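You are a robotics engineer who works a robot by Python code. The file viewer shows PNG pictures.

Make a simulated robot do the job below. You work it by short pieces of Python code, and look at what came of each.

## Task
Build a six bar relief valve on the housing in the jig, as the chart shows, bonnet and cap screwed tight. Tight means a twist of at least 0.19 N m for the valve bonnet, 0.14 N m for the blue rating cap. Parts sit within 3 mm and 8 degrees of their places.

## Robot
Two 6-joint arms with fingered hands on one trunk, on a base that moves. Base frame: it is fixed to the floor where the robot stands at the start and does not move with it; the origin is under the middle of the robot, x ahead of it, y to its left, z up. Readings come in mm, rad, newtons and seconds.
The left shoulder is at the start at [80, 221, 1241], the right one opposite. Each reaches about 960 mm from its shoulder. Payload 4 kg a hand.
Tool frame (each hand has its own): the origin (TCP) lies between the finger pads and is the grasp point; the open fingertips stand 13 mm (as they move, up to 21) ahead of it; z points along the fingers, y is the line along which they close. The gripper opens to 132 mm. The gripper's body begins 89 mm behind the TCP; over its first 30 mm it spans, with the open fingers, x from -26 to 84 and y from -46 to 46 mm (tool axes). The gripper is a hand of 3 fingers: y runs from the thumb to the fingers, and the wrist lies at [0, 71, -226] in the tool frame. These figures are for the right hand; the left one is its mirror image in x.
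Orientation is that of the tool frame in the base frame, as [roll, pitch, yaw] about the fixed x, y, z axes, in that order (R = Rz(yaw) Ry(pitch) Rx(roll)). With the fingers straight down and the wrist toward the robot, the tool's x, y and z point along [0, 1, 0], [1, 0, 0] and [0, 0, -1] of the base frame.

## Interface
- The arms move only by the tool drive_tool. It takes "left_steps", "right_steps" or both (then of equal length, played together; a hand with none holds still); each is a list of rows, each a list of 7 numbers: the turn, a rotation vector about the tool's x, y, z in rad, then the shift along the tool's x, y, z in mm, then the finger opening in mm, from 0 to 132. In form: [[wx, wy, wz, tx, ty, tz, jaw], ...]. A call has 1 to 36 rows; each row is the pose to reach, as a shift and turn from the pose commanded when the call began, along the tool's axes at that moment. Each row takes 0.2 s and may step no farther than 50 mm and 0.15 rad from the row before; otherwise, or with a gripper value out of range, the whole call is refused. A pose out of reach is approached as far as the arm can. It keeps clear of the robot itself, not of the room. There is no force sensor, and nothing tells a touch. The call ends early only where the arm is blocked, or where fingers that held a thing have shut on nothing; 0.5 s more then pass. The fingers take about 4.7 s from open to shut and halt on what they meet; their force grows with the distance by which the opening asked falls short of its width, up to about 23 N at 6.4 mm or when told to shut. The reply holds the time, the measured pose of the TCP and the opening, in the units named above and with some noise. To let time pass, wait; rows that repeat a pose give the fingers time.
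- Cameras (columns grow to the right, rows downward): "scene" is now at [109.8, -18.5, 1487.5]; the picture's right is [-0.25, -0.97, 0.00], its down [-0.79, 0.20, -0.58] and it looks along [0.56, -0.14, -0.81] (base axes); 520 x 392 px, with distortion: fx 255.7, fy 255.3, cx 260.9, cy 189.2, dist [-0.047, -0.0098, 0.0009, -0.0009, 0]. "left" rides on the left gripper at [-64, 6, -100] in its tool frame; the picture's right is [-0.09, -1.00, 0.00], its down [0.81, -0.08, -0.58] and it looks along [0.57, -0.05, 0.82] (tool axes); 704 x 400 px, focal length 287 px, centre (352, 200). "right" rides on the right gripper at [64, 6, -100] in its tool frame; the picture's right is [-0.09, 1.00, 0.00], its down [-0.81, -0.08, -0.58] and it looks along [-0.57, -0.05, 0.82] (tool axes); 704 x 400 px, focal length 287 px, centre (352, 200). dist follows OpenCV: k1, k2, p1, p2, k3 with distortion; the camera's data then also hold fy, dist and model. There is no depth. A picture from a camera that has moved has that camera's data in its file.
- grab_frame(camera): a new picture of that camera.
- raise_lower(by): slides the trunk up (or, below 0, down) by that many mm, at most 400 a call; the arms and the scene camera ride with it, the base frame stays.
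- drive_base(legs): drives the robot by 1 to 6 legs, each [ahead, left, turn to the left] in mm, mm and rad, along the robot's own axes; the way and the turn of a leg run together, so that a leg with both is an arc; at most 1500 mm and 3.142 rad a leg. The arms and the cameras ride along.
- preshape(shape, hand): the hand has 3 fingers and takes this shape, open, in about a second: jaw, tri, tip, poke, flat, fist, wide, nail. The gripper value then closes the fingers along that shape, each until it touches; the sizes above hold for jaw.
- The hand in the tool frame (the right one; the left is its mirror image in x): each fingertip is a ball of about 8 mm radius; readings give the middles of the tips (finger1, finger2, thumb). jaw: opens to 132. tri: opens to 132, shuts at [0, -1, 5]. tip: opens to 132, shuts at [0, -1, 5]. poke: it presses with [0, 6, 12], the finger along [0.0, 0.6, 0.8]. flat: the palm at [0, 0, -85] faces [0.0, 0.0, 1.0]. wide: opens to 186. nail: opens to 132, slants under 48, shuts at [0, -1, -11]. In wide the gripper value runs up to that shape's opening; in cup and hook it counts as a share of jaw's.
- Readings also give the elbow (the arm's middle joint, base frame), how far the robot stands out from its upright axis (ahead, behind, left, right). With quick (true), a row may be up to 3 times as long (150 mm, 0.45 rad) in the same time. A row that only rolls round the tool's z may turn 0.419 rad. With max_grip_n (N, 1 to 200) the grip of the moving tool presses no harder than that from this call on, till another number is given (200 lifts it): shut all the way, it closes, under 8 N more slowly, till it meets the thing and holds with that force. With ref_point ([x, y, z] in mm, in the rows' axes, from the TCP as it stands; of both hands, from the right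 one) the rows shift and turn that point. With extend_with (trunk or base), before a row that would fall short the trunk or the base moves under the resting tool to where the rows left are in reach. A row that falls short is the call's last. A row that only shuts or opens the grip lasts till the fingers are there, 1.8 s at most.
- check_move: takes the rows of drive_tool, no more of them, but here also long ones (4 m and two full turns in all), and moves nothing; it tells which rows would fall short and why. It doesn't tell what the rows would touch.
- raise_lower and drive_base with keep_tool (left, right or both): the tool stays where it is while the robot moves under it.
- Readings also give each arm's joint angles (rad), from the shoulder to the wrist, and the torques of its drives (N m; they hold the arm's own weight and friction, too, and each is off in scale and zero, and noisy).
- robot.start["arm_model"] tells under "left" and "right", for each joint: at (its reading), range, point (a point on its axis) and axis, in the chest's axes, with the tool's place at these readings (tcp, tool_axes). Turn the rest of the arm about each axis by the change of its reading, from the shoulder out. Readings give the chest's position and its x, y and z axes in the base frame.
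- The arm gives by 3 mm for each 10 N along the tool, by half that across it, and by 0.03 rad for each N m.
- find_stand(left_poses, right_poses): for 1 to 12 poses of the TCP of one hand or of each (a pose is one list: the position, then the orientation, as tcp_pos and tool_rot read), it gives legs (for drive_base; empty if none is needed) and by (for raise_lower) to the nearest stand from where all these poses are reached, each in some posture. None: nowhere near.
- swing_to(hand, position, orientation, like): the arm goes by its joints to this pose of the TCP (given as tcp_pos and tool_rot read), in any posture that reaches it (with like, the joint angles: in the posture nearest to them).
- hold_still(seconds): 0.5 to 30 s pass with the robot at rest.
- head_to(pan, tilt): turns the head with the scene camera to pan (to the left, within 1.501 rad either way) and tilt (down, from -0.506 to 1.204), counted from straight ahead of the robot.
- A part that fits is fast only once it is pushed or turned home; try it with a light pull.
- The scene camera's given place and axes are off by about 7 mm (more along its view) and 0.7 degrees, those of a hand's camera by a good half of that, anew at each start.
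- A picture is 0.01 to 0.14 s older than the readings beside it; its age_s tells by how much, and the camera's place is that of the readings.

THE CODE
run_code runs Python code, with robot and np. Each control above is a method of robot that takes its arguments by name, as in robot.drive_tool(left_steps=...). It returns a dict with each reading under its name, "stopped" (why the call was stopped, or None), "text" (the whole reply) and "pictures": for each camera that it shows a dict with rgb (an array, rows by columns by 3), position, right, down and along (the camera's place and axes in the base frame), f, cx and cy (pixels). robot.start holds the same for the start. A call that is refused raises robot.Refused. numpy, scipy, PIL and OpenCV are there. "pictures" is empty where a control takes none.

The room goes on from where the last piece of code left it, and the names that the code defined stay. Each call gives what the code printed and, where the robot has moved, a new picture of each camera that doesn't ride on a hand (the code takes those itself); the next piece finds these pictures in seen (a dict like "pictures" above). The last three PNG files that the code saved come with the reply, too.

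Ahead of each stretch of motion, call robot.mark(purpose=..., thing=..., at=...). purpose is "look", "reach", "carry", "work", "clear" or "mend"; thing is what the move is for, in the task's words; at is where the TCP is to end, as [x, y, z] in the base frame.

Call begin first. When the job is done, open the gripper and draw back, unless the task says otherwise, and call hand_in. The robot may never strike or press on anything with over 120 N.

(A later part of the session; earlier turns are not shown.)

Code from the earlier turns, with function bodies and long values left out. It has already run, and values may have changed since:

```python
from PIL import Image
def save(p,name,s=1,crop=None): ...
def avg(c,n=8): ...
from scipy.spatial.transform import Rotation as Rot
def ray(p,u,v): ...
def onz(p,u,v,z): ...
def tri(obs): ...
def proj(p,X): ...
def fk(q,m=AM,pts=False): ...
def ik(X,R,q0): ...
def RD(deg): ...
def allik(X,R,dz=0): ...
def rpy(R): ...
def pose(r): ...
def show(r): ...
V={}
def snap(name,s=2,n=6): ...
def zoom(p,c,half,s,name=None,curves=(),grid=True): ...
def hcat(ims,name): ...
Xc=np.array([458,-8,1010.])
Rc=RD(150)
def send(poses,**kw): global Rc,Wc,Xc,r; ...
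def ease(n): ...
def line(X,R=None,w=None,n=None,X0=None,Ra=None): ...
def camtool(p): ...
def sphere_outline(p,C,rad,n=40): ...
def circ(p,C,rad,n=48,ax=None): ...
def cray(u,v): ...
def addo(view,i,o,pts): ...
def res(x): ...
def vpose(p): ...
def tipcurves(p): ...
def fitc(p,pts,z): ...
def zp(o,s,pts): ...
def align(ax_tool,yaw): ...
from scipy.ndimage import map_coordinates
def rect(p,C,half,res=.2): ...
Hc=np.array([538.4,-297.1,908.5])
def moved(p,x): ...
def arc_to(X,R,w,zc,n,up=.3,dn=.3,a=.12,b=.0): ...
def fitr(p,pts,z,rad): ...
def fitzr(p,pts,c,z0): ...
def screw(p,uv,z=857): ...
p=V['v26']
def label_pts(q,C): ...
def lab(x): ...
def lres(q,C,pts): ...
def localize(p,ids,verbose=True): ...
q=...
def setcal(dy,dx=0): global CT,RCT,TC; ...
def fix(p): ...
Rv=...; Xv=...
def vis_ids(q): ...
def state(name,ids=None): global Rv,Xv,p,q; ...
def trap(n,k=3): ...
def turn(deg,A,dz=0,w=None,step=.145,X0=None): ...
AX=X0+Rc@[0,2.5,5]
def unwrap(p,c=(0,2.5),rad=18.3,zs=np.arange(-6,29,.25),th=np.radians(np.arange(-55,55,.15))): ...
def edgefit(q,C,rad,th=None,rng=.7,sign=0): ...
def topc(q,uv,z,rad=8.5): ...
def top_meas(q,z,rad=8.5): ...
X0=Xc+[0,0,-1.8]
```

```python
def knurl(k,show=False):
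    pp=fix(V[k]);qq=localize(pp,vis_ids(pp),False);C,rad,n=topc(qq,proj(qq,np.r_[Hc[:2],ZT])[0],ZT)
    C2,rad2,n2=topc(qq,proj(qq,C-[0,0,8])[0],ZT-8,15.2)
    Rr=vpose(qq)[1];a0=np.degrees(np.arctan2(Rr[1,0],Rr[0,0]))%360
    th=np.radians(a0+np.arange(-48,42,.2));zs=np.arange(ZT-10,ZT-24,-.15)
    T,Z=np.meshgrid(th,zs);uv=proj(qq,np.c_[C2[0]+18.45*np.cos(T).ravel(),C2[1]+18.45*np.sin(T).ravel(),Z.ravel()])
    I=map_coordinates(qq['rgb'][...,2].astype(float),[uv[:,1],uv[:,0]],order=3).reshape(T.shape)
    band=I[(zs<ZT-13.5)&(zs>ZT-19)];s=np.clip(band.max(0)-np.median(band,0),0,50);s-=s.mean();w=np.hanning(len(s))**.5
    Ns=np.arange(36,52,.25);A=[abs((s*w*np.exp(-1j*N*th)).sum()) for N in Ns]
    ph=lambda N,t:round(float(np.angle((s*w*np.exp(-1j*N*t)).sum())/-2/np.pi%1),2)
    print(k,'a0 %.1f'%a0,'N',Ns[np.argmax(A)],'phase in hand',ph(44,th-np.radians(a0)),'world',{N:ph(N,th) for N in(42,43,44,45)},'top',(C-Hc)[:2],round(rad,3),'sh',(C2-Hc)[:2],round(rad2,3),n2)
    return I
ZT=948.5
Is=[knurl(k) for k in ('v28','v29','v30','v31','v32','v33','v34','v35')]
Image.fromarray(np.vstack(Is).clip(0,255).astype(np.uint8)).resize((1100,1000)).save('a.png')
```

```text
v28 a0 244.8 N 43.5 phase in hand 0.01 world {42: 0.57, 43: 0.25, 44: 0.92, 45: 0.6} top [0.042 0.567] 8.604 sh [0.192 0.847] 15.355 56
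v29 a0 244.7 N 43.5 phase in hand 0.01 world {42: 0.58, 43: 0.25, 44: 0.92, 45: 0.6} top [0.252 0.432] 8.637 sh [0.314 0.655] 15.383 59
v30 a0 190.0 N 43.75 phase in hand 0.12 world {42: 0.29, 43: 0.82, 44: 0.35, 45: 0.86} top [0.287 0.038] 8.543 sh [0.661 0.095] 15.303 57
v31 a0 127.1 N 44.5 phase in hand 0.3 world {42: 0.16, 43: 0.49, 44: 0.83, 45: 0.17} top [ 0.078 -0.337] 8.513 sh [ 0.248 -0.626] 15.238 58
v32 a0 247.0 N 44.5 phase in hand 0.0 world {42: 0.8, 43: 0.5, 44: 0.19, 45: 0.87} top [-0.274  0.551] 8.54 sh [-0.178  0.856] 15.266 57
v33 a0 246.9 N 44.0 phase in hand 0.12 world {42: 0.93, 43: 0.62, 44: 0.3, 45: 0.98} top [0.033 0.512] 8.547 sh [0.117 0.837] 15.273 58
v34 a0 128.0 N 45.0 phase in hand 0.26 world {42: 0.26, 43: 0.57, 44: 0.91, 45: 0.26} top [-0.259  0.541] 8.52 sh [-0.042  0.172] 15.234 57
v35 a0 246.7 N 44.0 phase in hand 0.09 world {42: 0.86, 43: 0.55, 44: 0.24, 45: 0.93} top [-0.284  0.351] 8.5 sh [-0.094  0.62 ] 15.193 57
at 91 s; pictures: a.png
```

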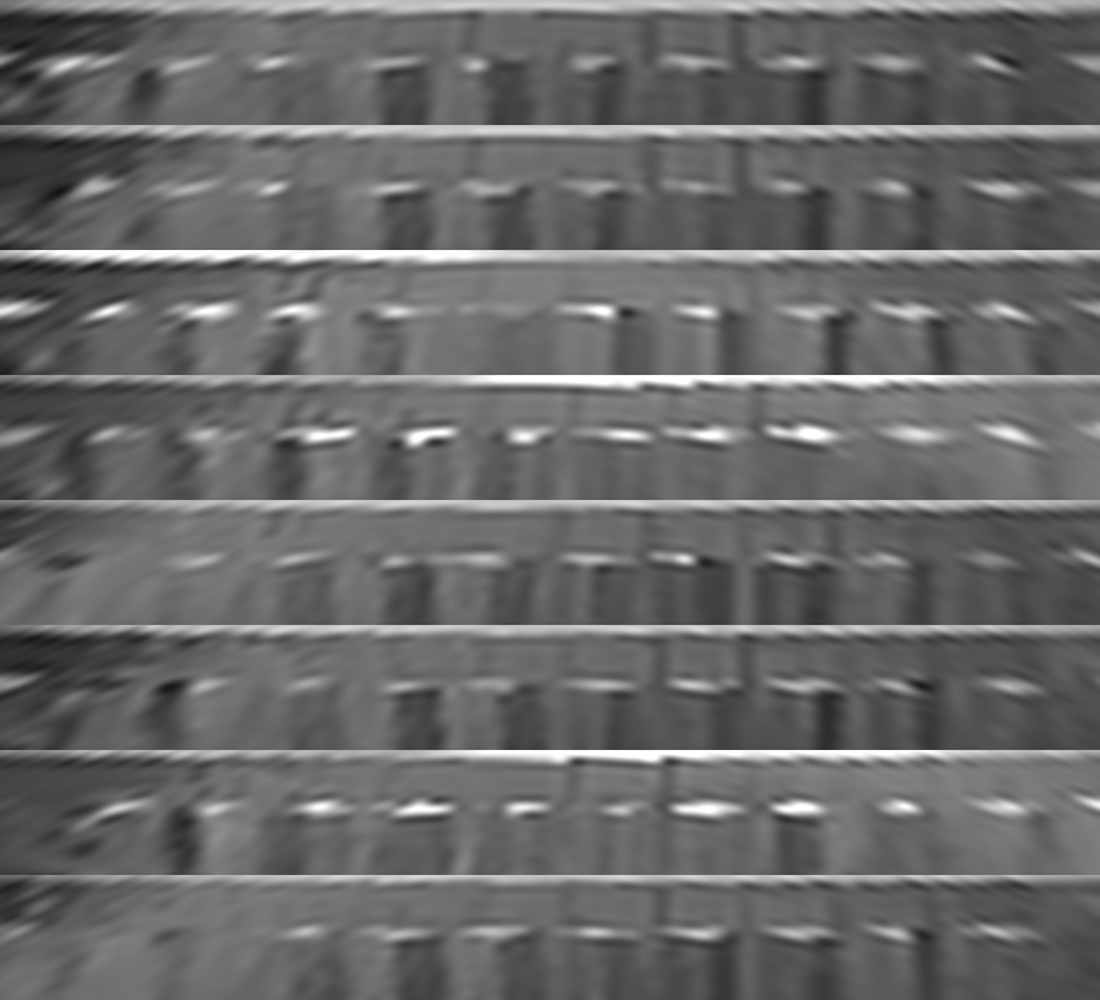

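```python
send([(Xc,Rc,0)],max_grip_n=16)
state('v36');knurl('v36')
X0=Xc+[0,0,-2.0]
robot.mark(purpose="work",thing="valve bonnet",at=X0.tolist())
send(turn(-113,AX,-.6,X0=X0))
state('v37');top_meas(q,948.5);knurl('v37')
zoom(p,(355,160),(85,75),7,'a.png',[(circ(q,np.r_[Hc[:2],948.5],8.5),'green'),(circ(q,np.r_[Hc[:2],903.5],18.2),'red')]);
```

```text
t 92.1 stop None tcp [ 543.6 -297.3  929.6] yaw 156.7 z [-0.011  0.02  -1.   ] w 28.7 
 tips [[12.1, 23.6, 5.4], [-12.0, 23.3, 5.2], [-0.2, -20.8, 2.8]] 
 q [0.133, 0.061, 0.0, 1.471, -0.213, -0.874, -2.78] tq [1.33, 10.09, 0.16, 8.71, -0.38, 0.54, -0.05] chest [3.4, -0.1, 1579.7]
loc [-1.59   1.034  0.208] [ 0.2    0.299 -0.397] res px [-0.058  0.158  0.009 -0.169] 66 0.09732139699108203
[0, 3] off [-1.551 -1.254 -1.389] rot err [-0.003  0.002 -0.007] grip centre [ 0.199 -0.2   14.699] z [-0.012  0.016 -1.   ]
v36 a0 246.6 N 43.25 phase in hand 0.17 world {42: 0.92, 43: 0.62, 44: 0.31, 45: 1.0} top [-0.377  0.344] 8.509 sh [-0.171  0.657] 15.174 58
t 95.7 stop None tcp [ 538.8 -298.9  926.5] yaw 44.2 z [ 0.022 -0.003 -1.   ] w 27.9 
 tips [[11.9, 22.5, 5.1], [-11.5, 22.1, 5.5], [0.3, -21.3, 4.1]] 
 q [0.056, 0.365, 0.0, 1.059, -0.518, -1.874, -0.862] tq [1.12, 12.8, -0.15, 5.0, -0.1, -0.46, -0.15] chest [3.5, 0.0, 1579.7]
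loc [-1.333 -2.241  0.91 ] [ 0.032 -0.024 -0.082] res px [ 0.045  0.072  0.067 -0.008] 66 0.09220679755863631
[1, 2] off [-2.143 -0.872  0.169] rot err [-0.    -0.     0.002] grip centre [-0.394  0.184 13.656] z [ 0.022  0.001 -1.   ]
top [-0.218  0.386 40.   ] 8.420138622408146 55 in tool axes [ 0.429  0.112 -0.004] z est 947.9711438001464
v37 a0 134.1 N 45.75 phase in hand 0.33 world {42: 0.07, 43: 0.38, 44: 0.72, 45: 0.08} top [-0.218  0.386] 8.42 sh [0.052 0.063] 15.086 57
at 96 s; pictures: scene, v36.png, v37.png, a.png
```

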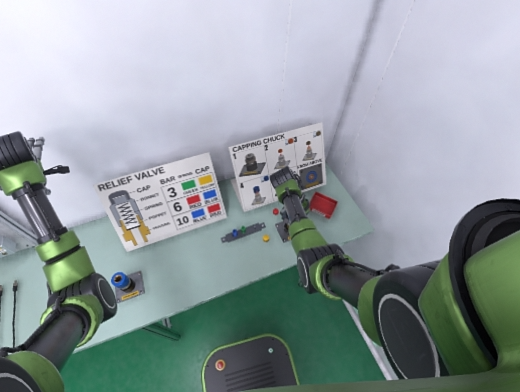

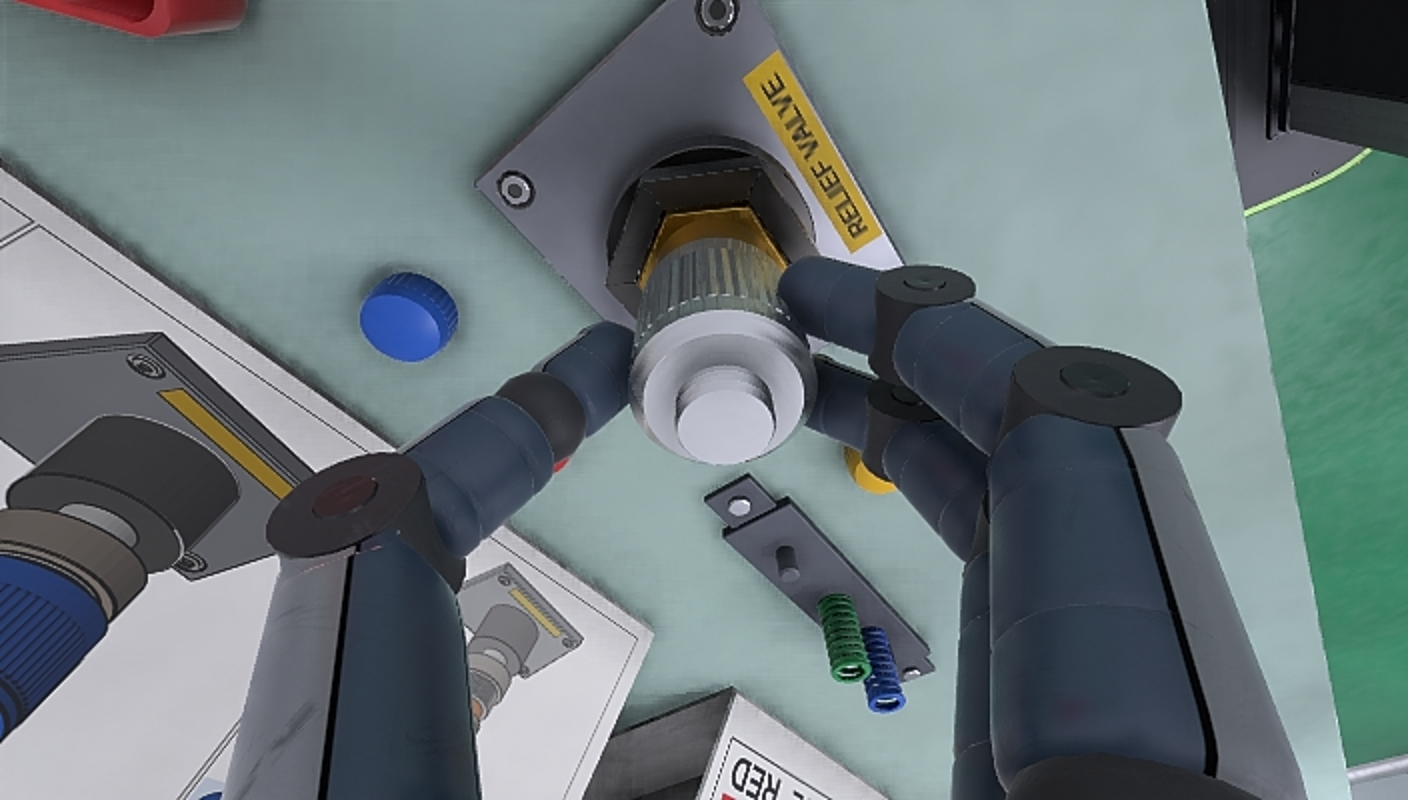

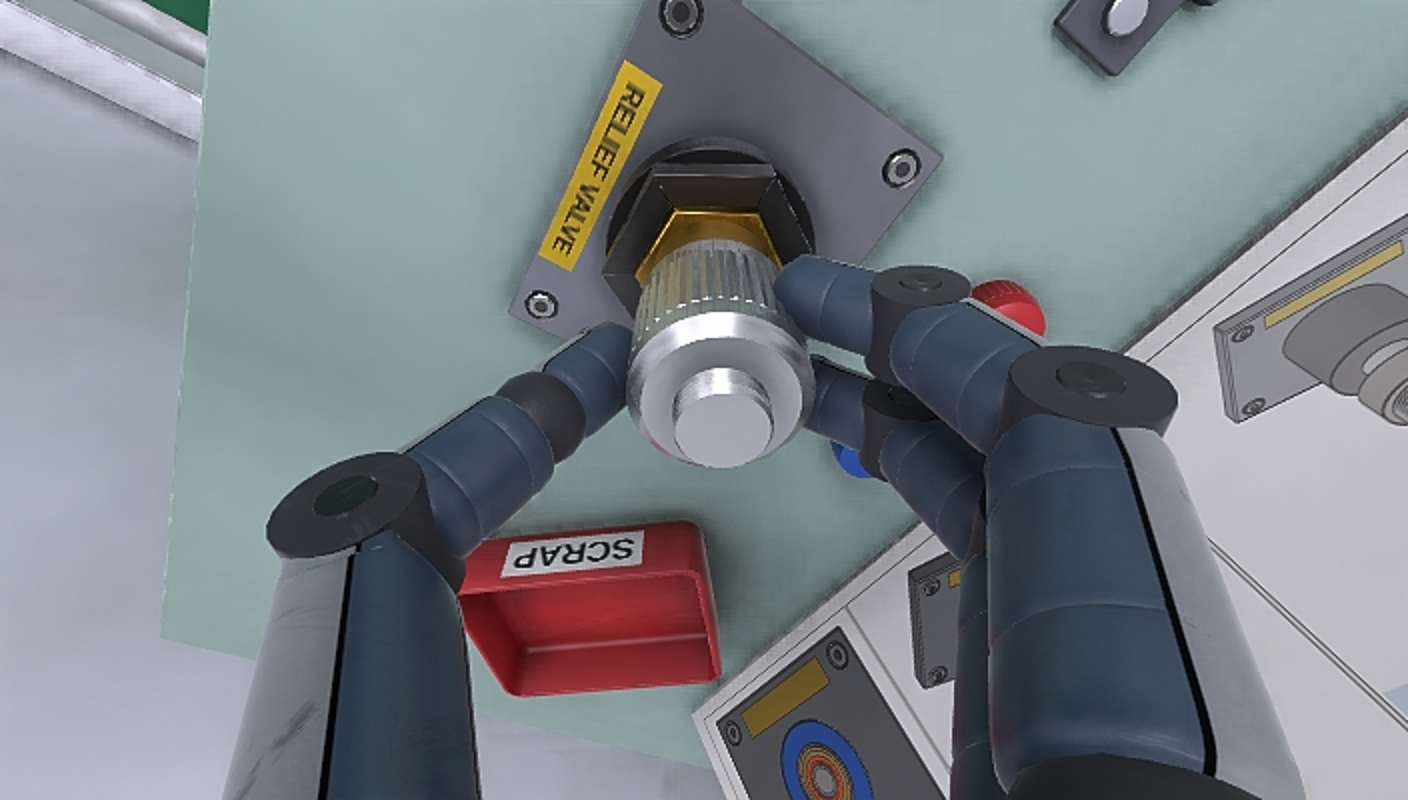

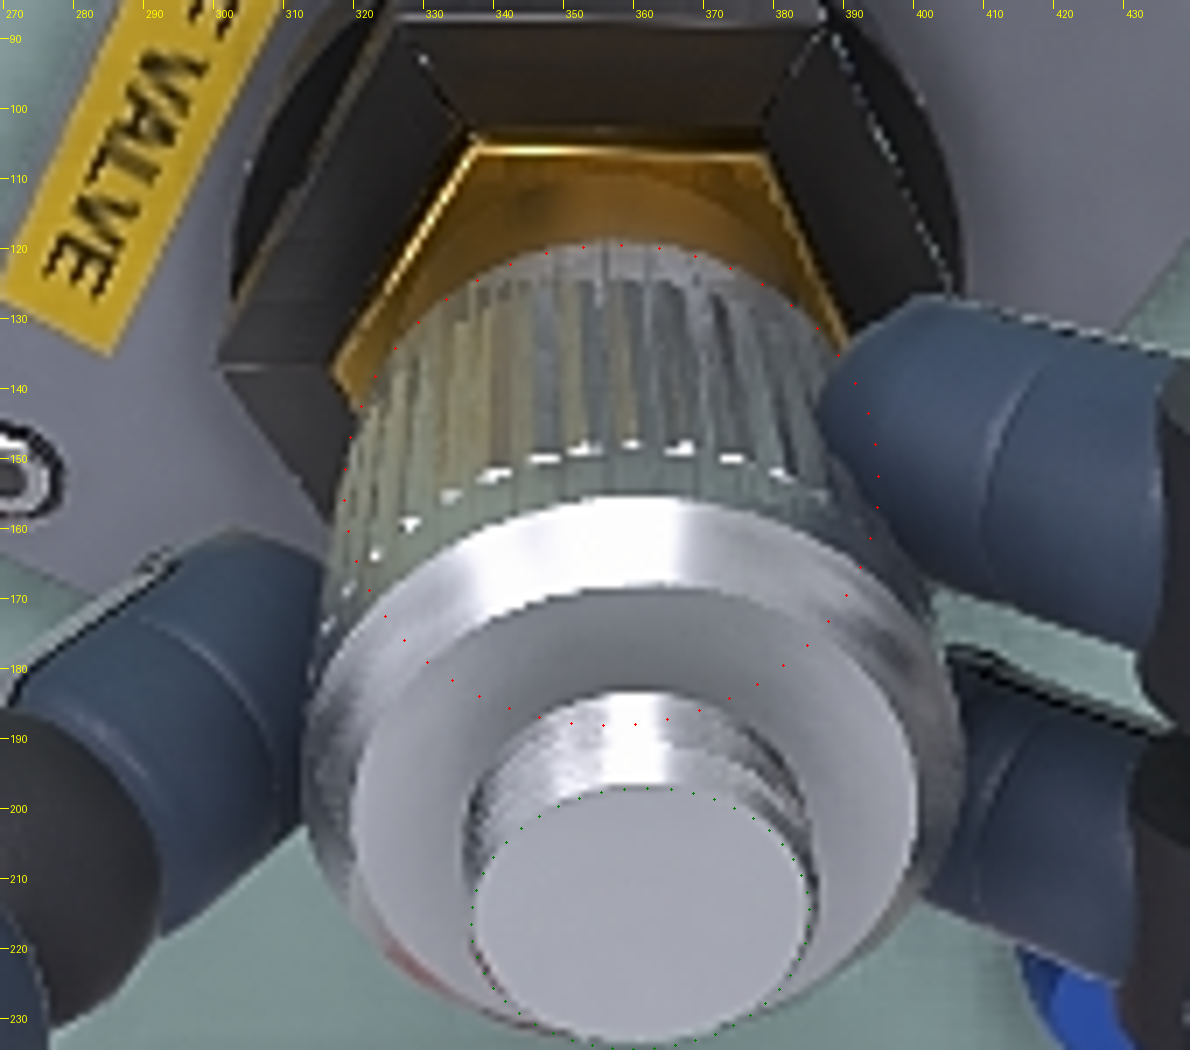

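```python
robot.mark(purpose="work",thing="valve bonnet",at=(Xc+[0,0,3.6]).tolist())
send(line(Xc+[0,0,3.6],n=3))
state('v38');top_meas(q,948.5);knurl('v38')
zoom(p,(355,160),(85,75),7,'a.png',[(circ(q,np.r_[Hc[:2],948.5],8.5),'green'),(circ(q,np.r_[Hc[:2],903.5],18.2),'red')]);
```

```text
t 96.7 stop None tcp [ 539.2 -296.5  928.9] yaw 44.1 z [ 0.02  0.   -1.  ] w 27.9 
 tips [[11.9, 22.5, 5.1], [-11.5, 22.1, 5.5], [0.3, -21.3, 4.1]] 
 q [0.056, 0.363, 0.0, 1.066, -0.518, -1.881, -0.864] tq [0.64, 15.05, 0.32, 8.56, -0.78, -0.61, -0.1] chest [5.7, -0.2, 1581.1]
loc [-2.663  0.314  8.341] [-0.055 -0.11  -3.002] res px [ 3.74  -0.967 -0.038  4.02 ] 62 0.2741194201589146
[1, 2] off [-2.694  3.433  5.057] rot err [ 0.001  0.002 -0.002] grip centre [-0.949  4.487 22.143] z [ 0.02   0.003 -1.   ]
top [-0.058 -0.264 40.   ] 8.324517746621144 17 in tool axes [-0.15  -0.225 -0.002] z est 948.7057389862787
v38 a0 133.9 N 43.25 phase in hand 0.29 world {42: 0.92, 43: 0.28, 44: 0.65, 45: 0.02} top [-0.058 -0.264] 8.325 sh [ 0.102 -0.087] 15.111 24
at 97 s; pictures: scene, v38.png, a.png
```

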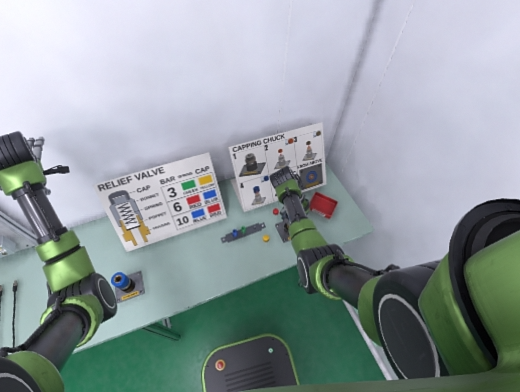

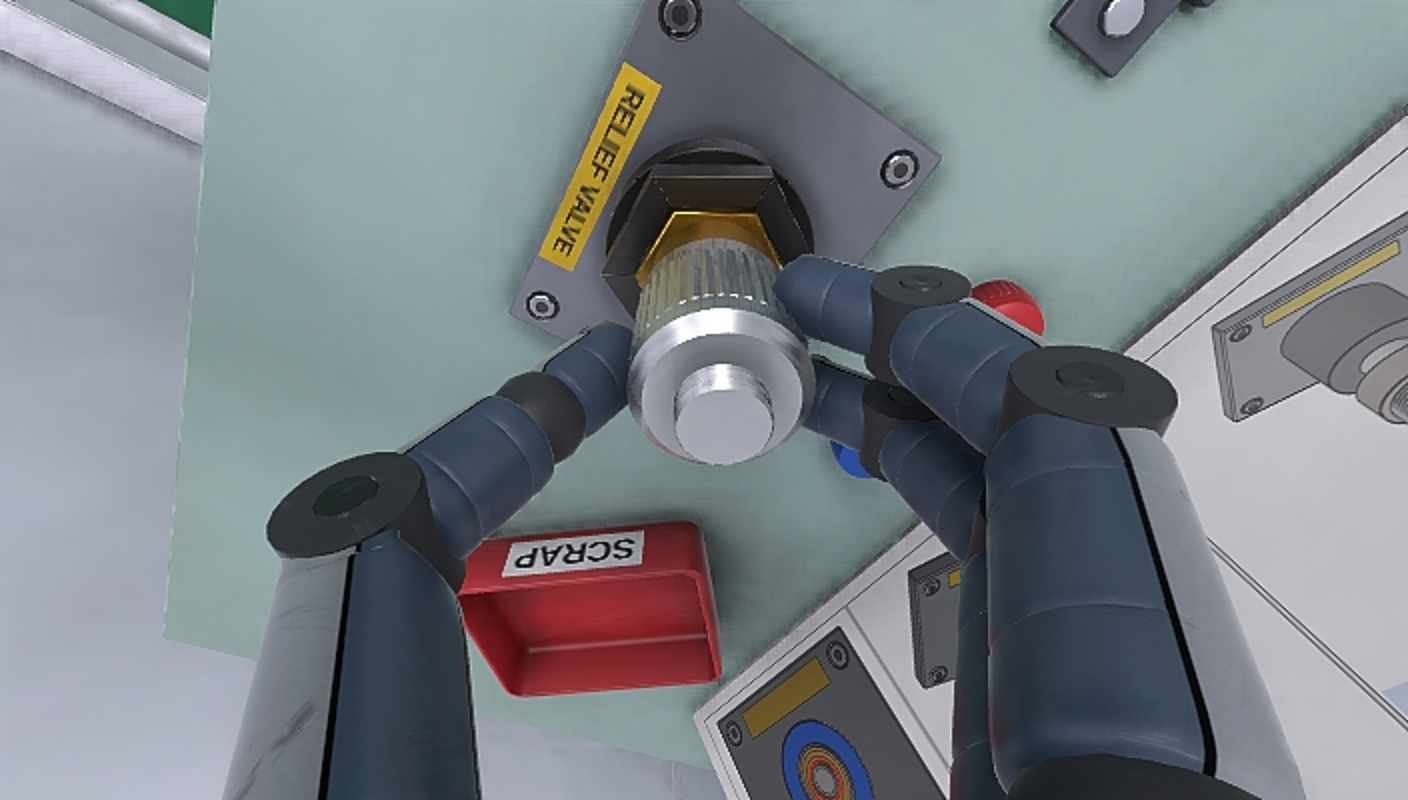

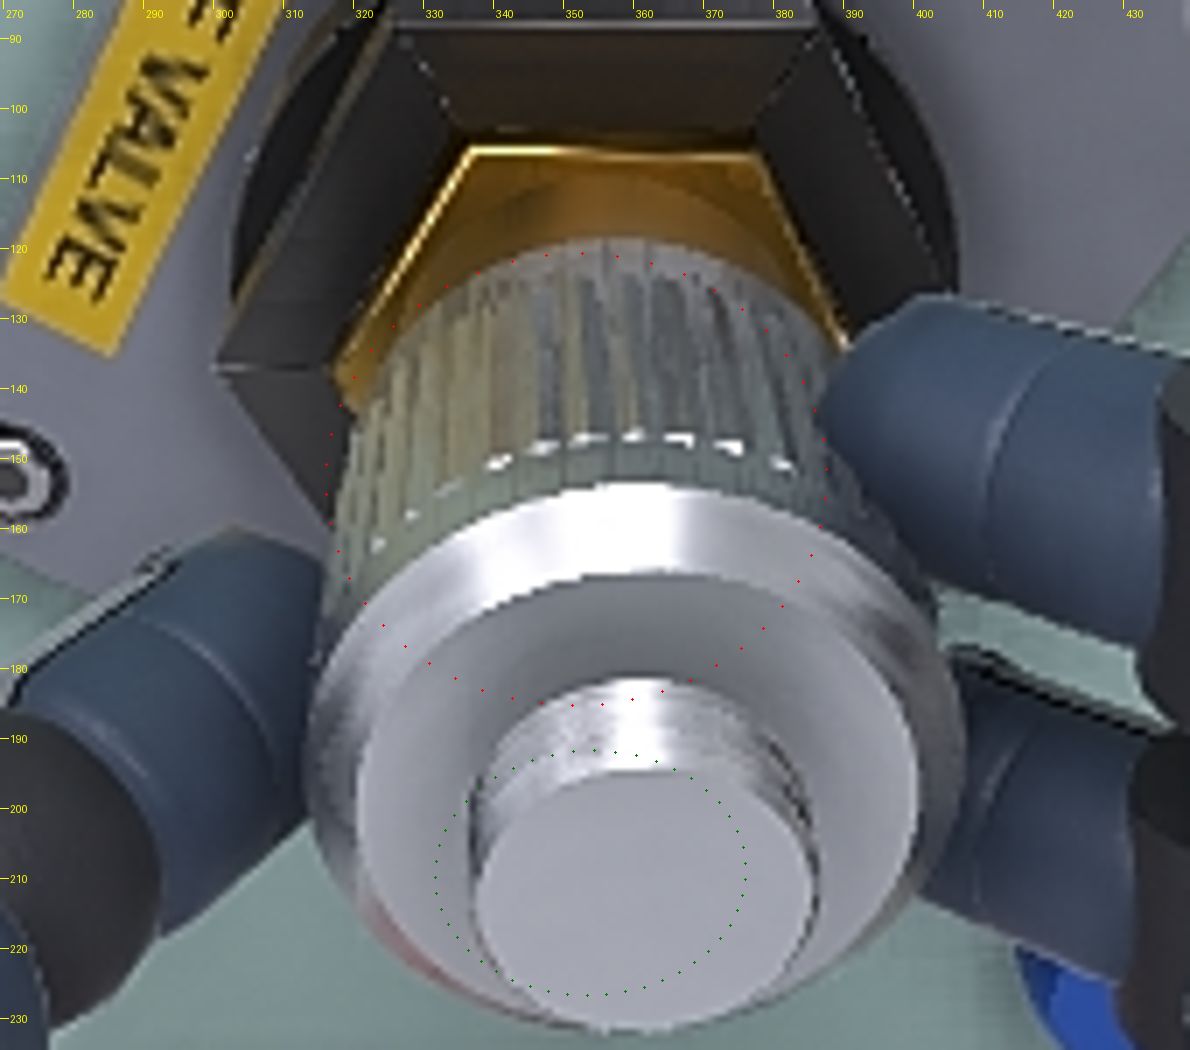

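```python
fix0=fix
def fix(p):
    q=fix0(p)
    if 'Xc' in p:
        X,R=vpose(q);q['position']=q['position']+(p['Xc']+[-1.8,-.9,-.8]-X)
    return q
def state(name,ids=None):
    global p,q,Xv,Rv
    snap(name);V[name]['Xc']=Xc.copy();V[name]['Rc']=Rc.copy()
    p=fix(V[name]);ids=vis_ids(p) if ids is None else list(ids);q=localize(p,ids);Xv,Rv=vpose(q)
    print(ids,'off',Xv-Xc,'rot err',Rot.from_matrix(Rv@Rc.T).as_rotvec(),'grip centre',Xv+Rv@[0,2.5,5]-Hc,'z',Rv[:,2])
state('v38');top_meas(q,948.5);knurl('v38');
```

```text
loc [-0.45   0.475 -1.56 ] [ 0.084 -0.039 -0.197] res px [ 0.025 -0.044 -0.008  0.055] 66 0.08294540567352113
[1, 2] off [-2.256 -0.424 -2.362] rot err [0.001 0.002 0.001] grip centre [-0.515  0.635 14.724] z [ 0.02   0.003 -1.   ]
top [-0.143  0.907 40.   ] 8.513622630823791 55 in tool axes [ 0.751  0.528 -0.   ] z est 947.5594087804508
v38 a0 134.0 N 45.25 phase in hand 0.35 world {42: 0.03, 43: 0.37, 44: 0.73, 45: 0.1} top [-0.143  0.907] 8.514 sh [0.131 0.557] 15.206 57
at 97 s; pictures: v38.png
```

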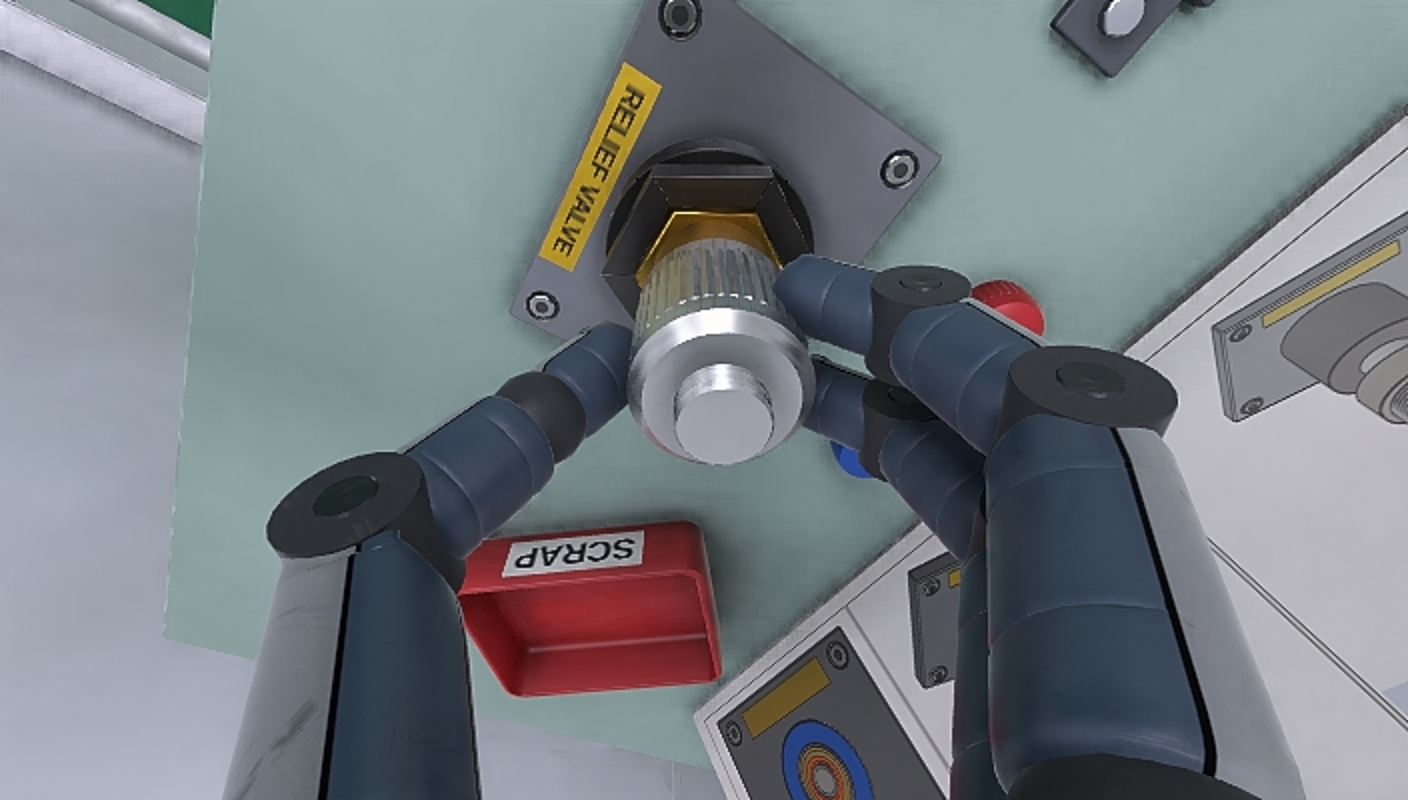

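```python
send(line(Xc+[0,0,2.2],n=2))
state('v39');top_meas(q,948.5);knurl('v39')
zoom(p,(355,160),(85,75),7,'a.png',[(circ(q,np.r_[Hc[:2],948.5],8.5),'green'),(circ(q,np.r_[Hc[:2],903.5],18.2),'red')]);
```

```text
t 97.4 stop None tcp [ 538.2 -299.1  931.3] yaw 44.1 z [ 0.02  0.   -1.  ] w 27.9 
 tips [[11.9, 22.5, 5.1], [-11.5, 22.1, 5.5], [0.3, -21.3, 4.1]] 
 q [0.056, 0.361, 0.0, 1.077, -0.52, -1.887, -0.869] tq [2.01, 15.11, 0.31, 8.24, -0.85, -0.54, -0.06] chest [5.5, 0.1, 1581.2]
loc [-0.416  0.518 -1.571] [ 0.205 -0.073 -0.412] res px [ 0.019 -0.027  0.061  0.047  0.052  0.028] 66 0.08452938036238768
[0, 1, 2] off [-2.229 -0.379 -2.379] rot err [-0.001  0.001  0.001] grip centre [-0.486  0.671 16.904] z [ 0.02   0.001 -1.   ]
top [ 1.104 -0.221 40.   ] 8.759325107316936 55 in tool axes [-0.927  0.64   0.022] z est 949.6914619823137
v39 a0 134.1 N 44.0 phase in hand 0.31 world {42: 0.96, 43: 0.33, 44: 0.7, 45: 0.07} top [ 1.104 -0.221] 8.759 sh [ 1.26  -0.478] 15.569 59
at 97 s; pictures: scene, v39.png, a.png
```

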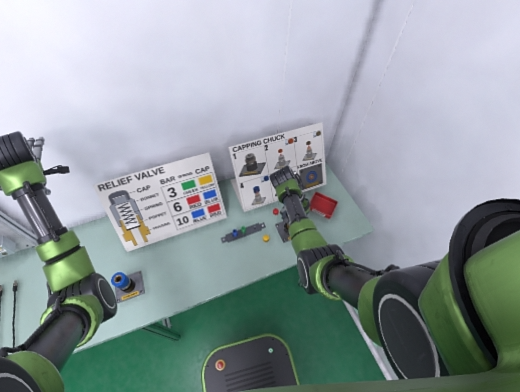

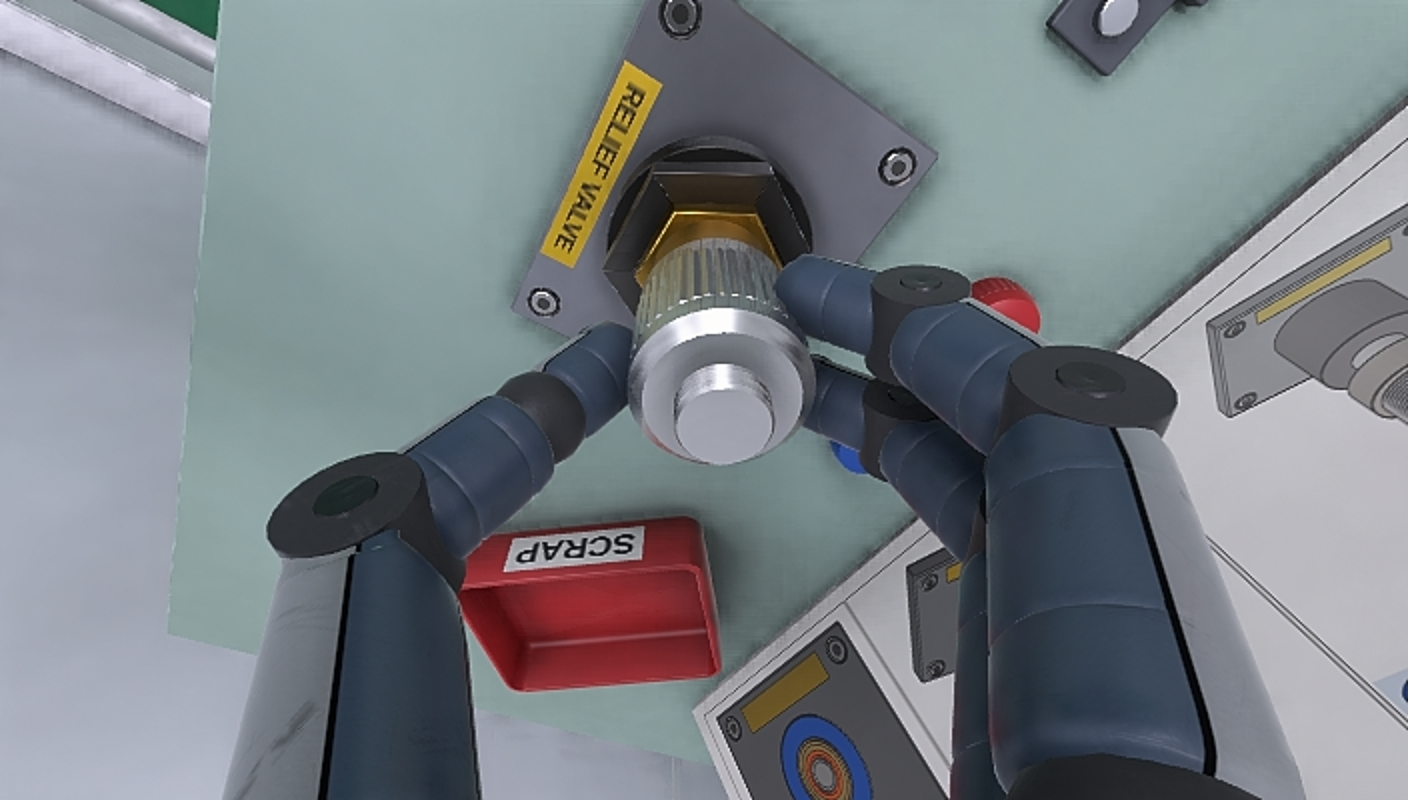

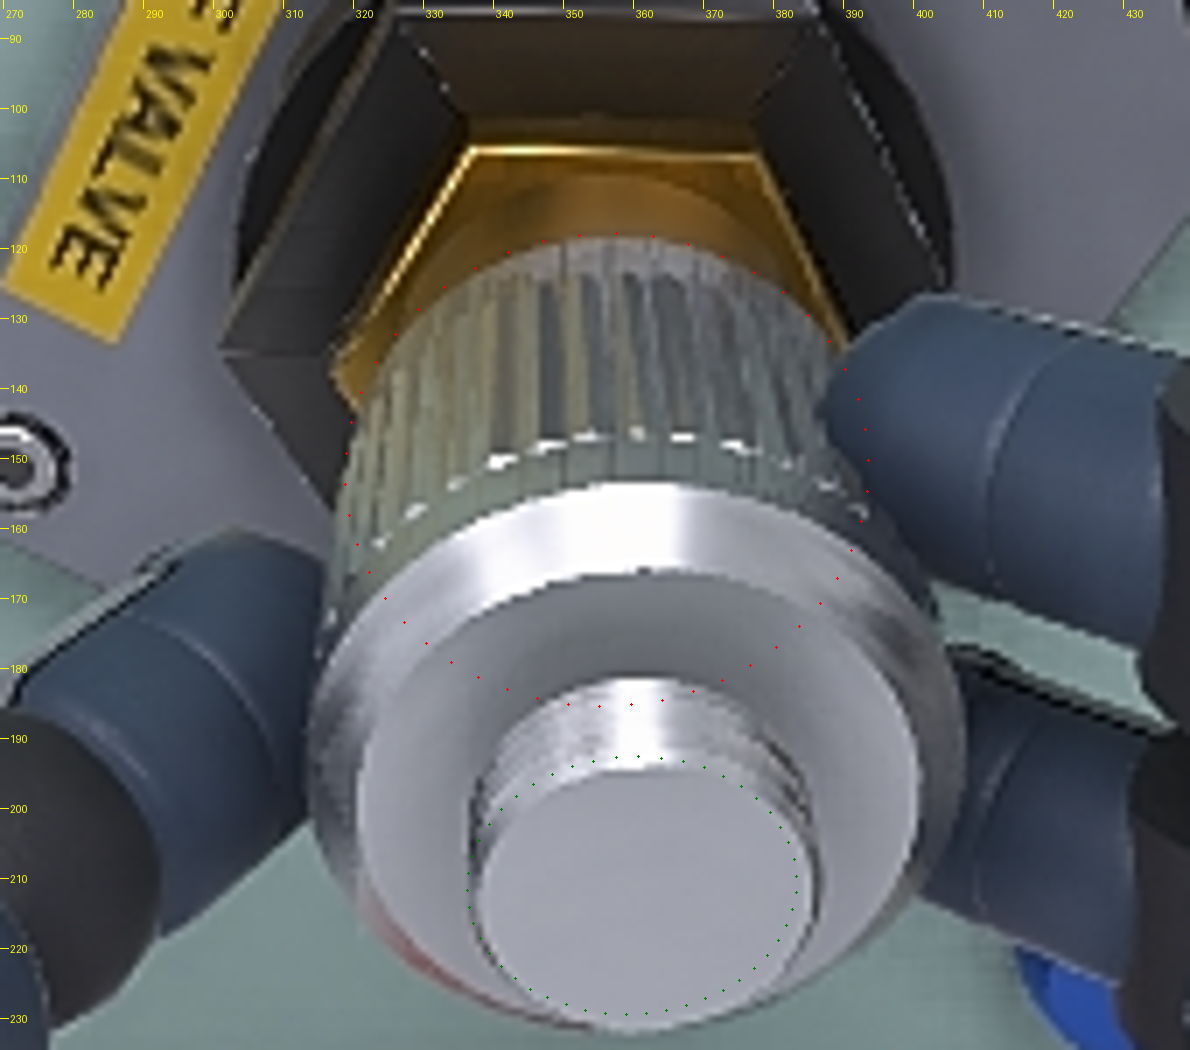

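```python
robot.mark(purpose="work",thing="valve bonnet",at=(Xc+[0,0,-3.8]).tolist())
send(line(Xc+[0,0,-3.8],n=3))
send([(Xc,Rc,43)]+turn(116,AX,0,43))
state('v40');top_meas(q,948.5);knurl('v40')
def hexc(q,z=885,R=20.4,c=(0,0),a=0):
    return np.array([[Hc[0]+c[0]+R*np.cos(t),Hc[1]+c[1]+R*np.sin(t),z] for t in np.radians(38+a+60*np.arange(6))])
ims=[]
for k in ('v29','v32','v35','v40'):
    pp=fix(V[k]);qq=localize(pp,[0,3],False)
    ims.append(zoom(qq,(357,165),(30,75),6,None,[(proj(qq,hexc(qq)),'cyan'),(circ(qq,np.r_[Hc[:2],948.5],8.5),'green'),(circ(qq,np.r_[Hc[:2],903.5],18.2),'red')]))
hcat(ims,'a.png')
```

```text
t 98.3 stop None tcp [ 539.2 -297.9  929.4] yaw 44.1 z [ 0.02  0.   -1.  ] w 27.8 
 tips [[11.9, 22.5, 5.1], [-11.5, 22.1, 5.5], [0.3, -21.3, 4.1]] 
 q [0.056, 0.365, 0.0, 1.063, -0.518, -1.878, -0.864] tq [1.56, 15.8, 0.02, 7.84, -0.75, -0.28, 0.04] chest [5.3, 0.2, 1581.2]
t 103.1 stop None tcp [ 542.3 -297.4  929.5] yaw 160.2 z [-0.012  0.02  -1.   ] w 42.1 
 tips [[12.4, 28.8, 6.3], [-11.4, 29.5, 4.8], [-0.1, -30.3, 4.6]] 
 q [0.143, 0.058, 0.0, 1.477, -0.152, -0.864, -2.875] tq [1.75, 8.51, 0.35, 8.36, -0.33, 0.48, -0.04] chest [3.1, 0.1, 1581.4]
loc [-0.369 -0.261  0.482] [ 0.074  0.166 -2.249] res px [ 0.072 -0.01   0.011 -0.083] 64 0.15006427813556264
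[0, 3] off [-2.053 -1.211 -0.318] rot err [0.002 0.002 0.001] grip centre [-0.314 -0.152 15.177] z [-0.013  0.02  -1.   ]
top [-0.24  -0.371 40.   ] 8.460841611202643 58 in tool axes [ 0.431  0.1   -0.004] z est 947.9586585200916
v40 a0 250.1 N 44.75 phase in hand 0.37 world {42: 0.55, 43: 0.24, 44: 0.93, 45: 0.63} top [-0.24  -0.371] 8.461 sh [-0.108  0.005] 15.132 57
at 103 s; pictures: scene, v40.png, a.png
```

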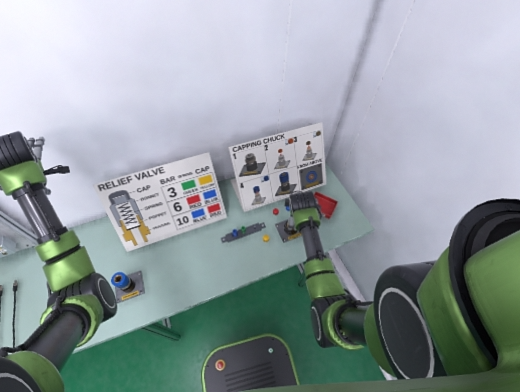

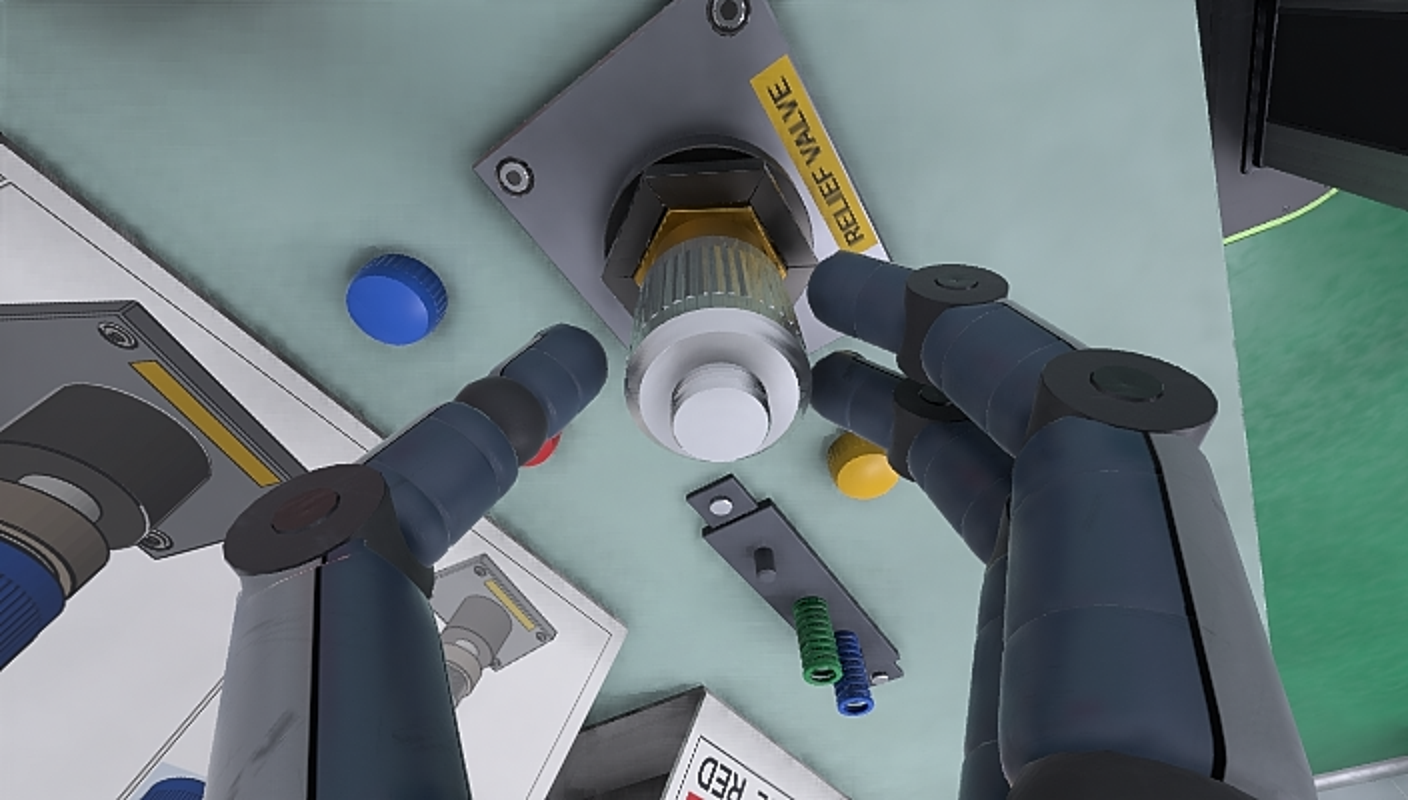

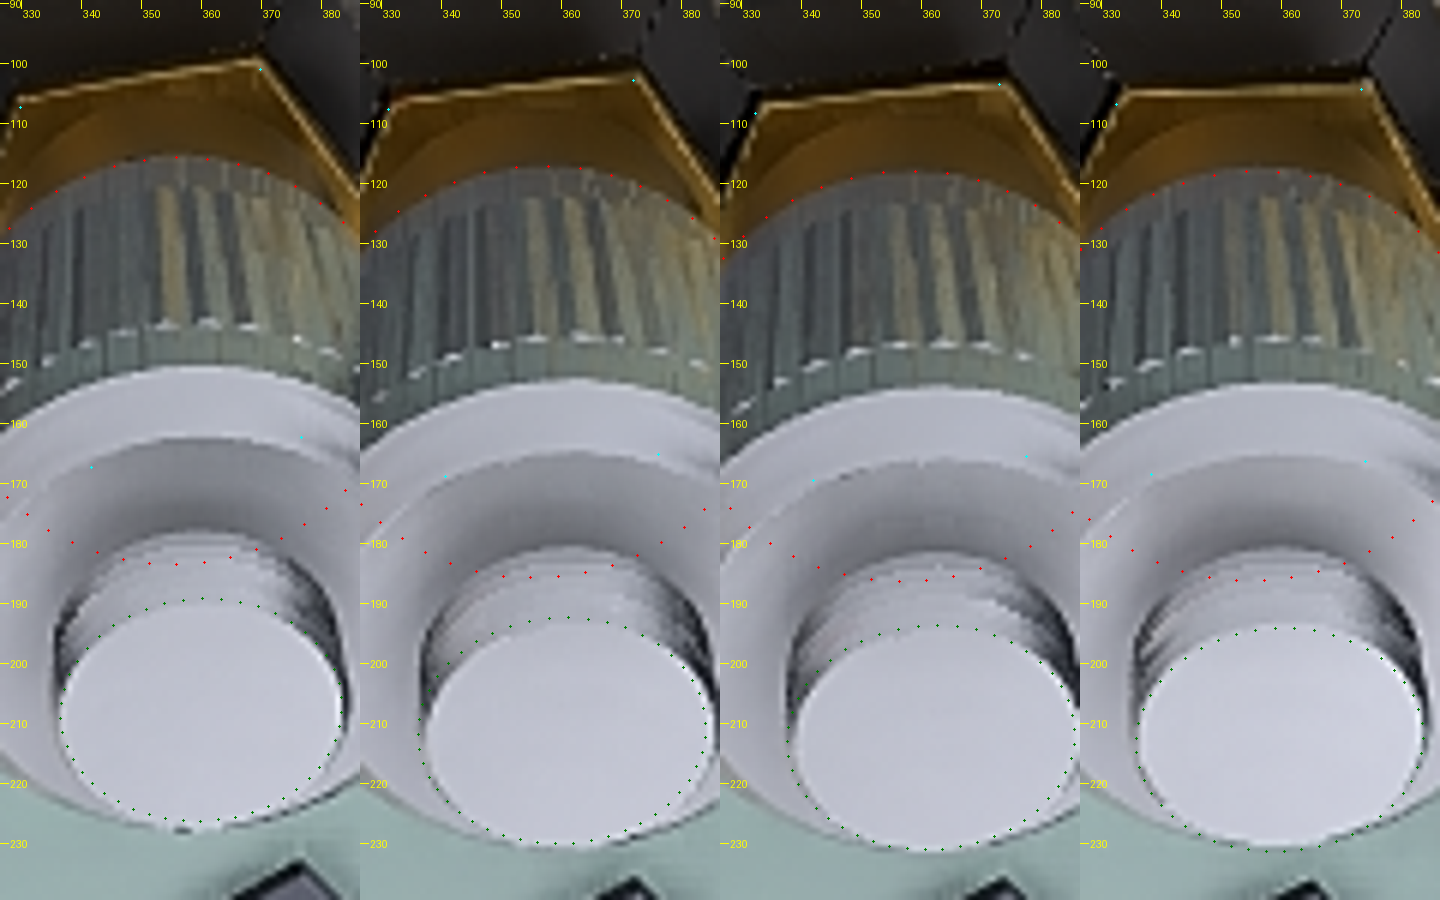

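```python
N=[41]
def look(z=None):
    global ZT
    k='v%d'%N[0];N[0]+=1;state(k)
    C,rad,n=topc(q,proj(q,np.r_[Hc[:2],ZT])[0],ZT);d=Rv.T@np.r_[(C-Hc)[:2],0];ze=ZT-d[0]*(q['position'][2]-ZT)/63
    print('   top z %.2f side %.2f n %d'%(ze,d[1],n));ZT=ze;knurl(k);return k
def drive(deg=121.4,g=13,push=1.2,dz=-.5):
    send([(Xc,Rc,0)],max_grip_n=g);look()
    X0=Xc+[0,0,-push];robot.mark(purpose="work",thing="valve bonnet",at=X0.tolist())
    send(turn(-deg,AX,dz,X0=X0));return look()
def back(deg=121.4,up=1.2):
    send([(Xc,Rc,42)]);send(turn(deg,AX,up,42,step=.25),quick=True)
k=drive()
zoom(p,(355,160),(85,75),7,'a.png',[(circ(q,np.r_[Hc[:2],948.5],8.5),'green'),(circ(q,np.r_[Hc[:2],903.5],18.2),'red')]);
```

```text
t 104.4 stop None tcp [ 542.  -297.5  929.1] yaw 160.0 z [-0.013  0.022 -1.   ] w 29.0 
 tips [[11.9, 21.6, 4.9], [-12.3, 21.7, 3.9], [-0.2, -21.0, 2.8]] 
 q [0.143, 0.058, 0.0, 1.475, -0.152, -0.864, -2.873] tq [1.45, 10.64, 0.24, 9.04, -0.42, 0.79, -0.03] chest [3.1, 0.1, 1581.4]
loc [-0.684 -0.309  0.066] [ 0.059  0.186 -1.688] res px [ 0.032  0.038 -0.002 -0.106] 66 0.09983967934614374
[0, 3] off [-2.403 -1.246 -0.735] rot err [0.003 0.003 0.001] grip centre [-0.668 -0.18  14.763] z [-0.014  0.022 -1.   ]
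   top z 947.96 side 0.08 n 58
v41 a0 250.0 N 44.75 phase in hand 0.37 world {42: 0.54, 43: 0.23, 44: 0.93, 45: 0.62} top [-0.056  0.03 ] 8.504 sh [0.072 0.372] 15.205 59
t 108.2 stop None tcp [ 538.2 -297.9  927.4] yaw 38.6 z [ 0.02   0.001 -1.   ] w 28.7 
 tips [[11.9, 21.6, 4.9], [-12.3, 21.7, 3.9], [-0.2, -21.0, 2.8]] 
 q [0.066, 0.379, 0.0, 1.038, -0.475, -1.908, -0.78] tq [2.43, 11.49, 0.18, 4.63, -0.62, -0.92, -0.11] chest [4.8, 1.6, 1581.0]
loc [-0.241  0.57   0.602] [ 0.089 -0.034  0.906] res px [-0.049  0.002  0.052 -0.025] 66 0.0707694174456963
[1, 2] off [-1.99  -0.288 -0.202] rot err [ 0.002 -0.     0.   ] grip centre [-0.239  0.776 13.589] z [ 0.022  0.002 -1.   ]
   top z 947.36 side 0.09 n 59
v42 a0 128.6 N 45.0 phase in hand 0.51 world {42: 0.57, 43: 0.89, 44: 0.24, 45: 0.59} top [0.069 0.045] 8.495 sh [ 0.259 -0.245] 15.217 56
at 108 s; pictures: scene, v41.png, v42.png, a.png
```

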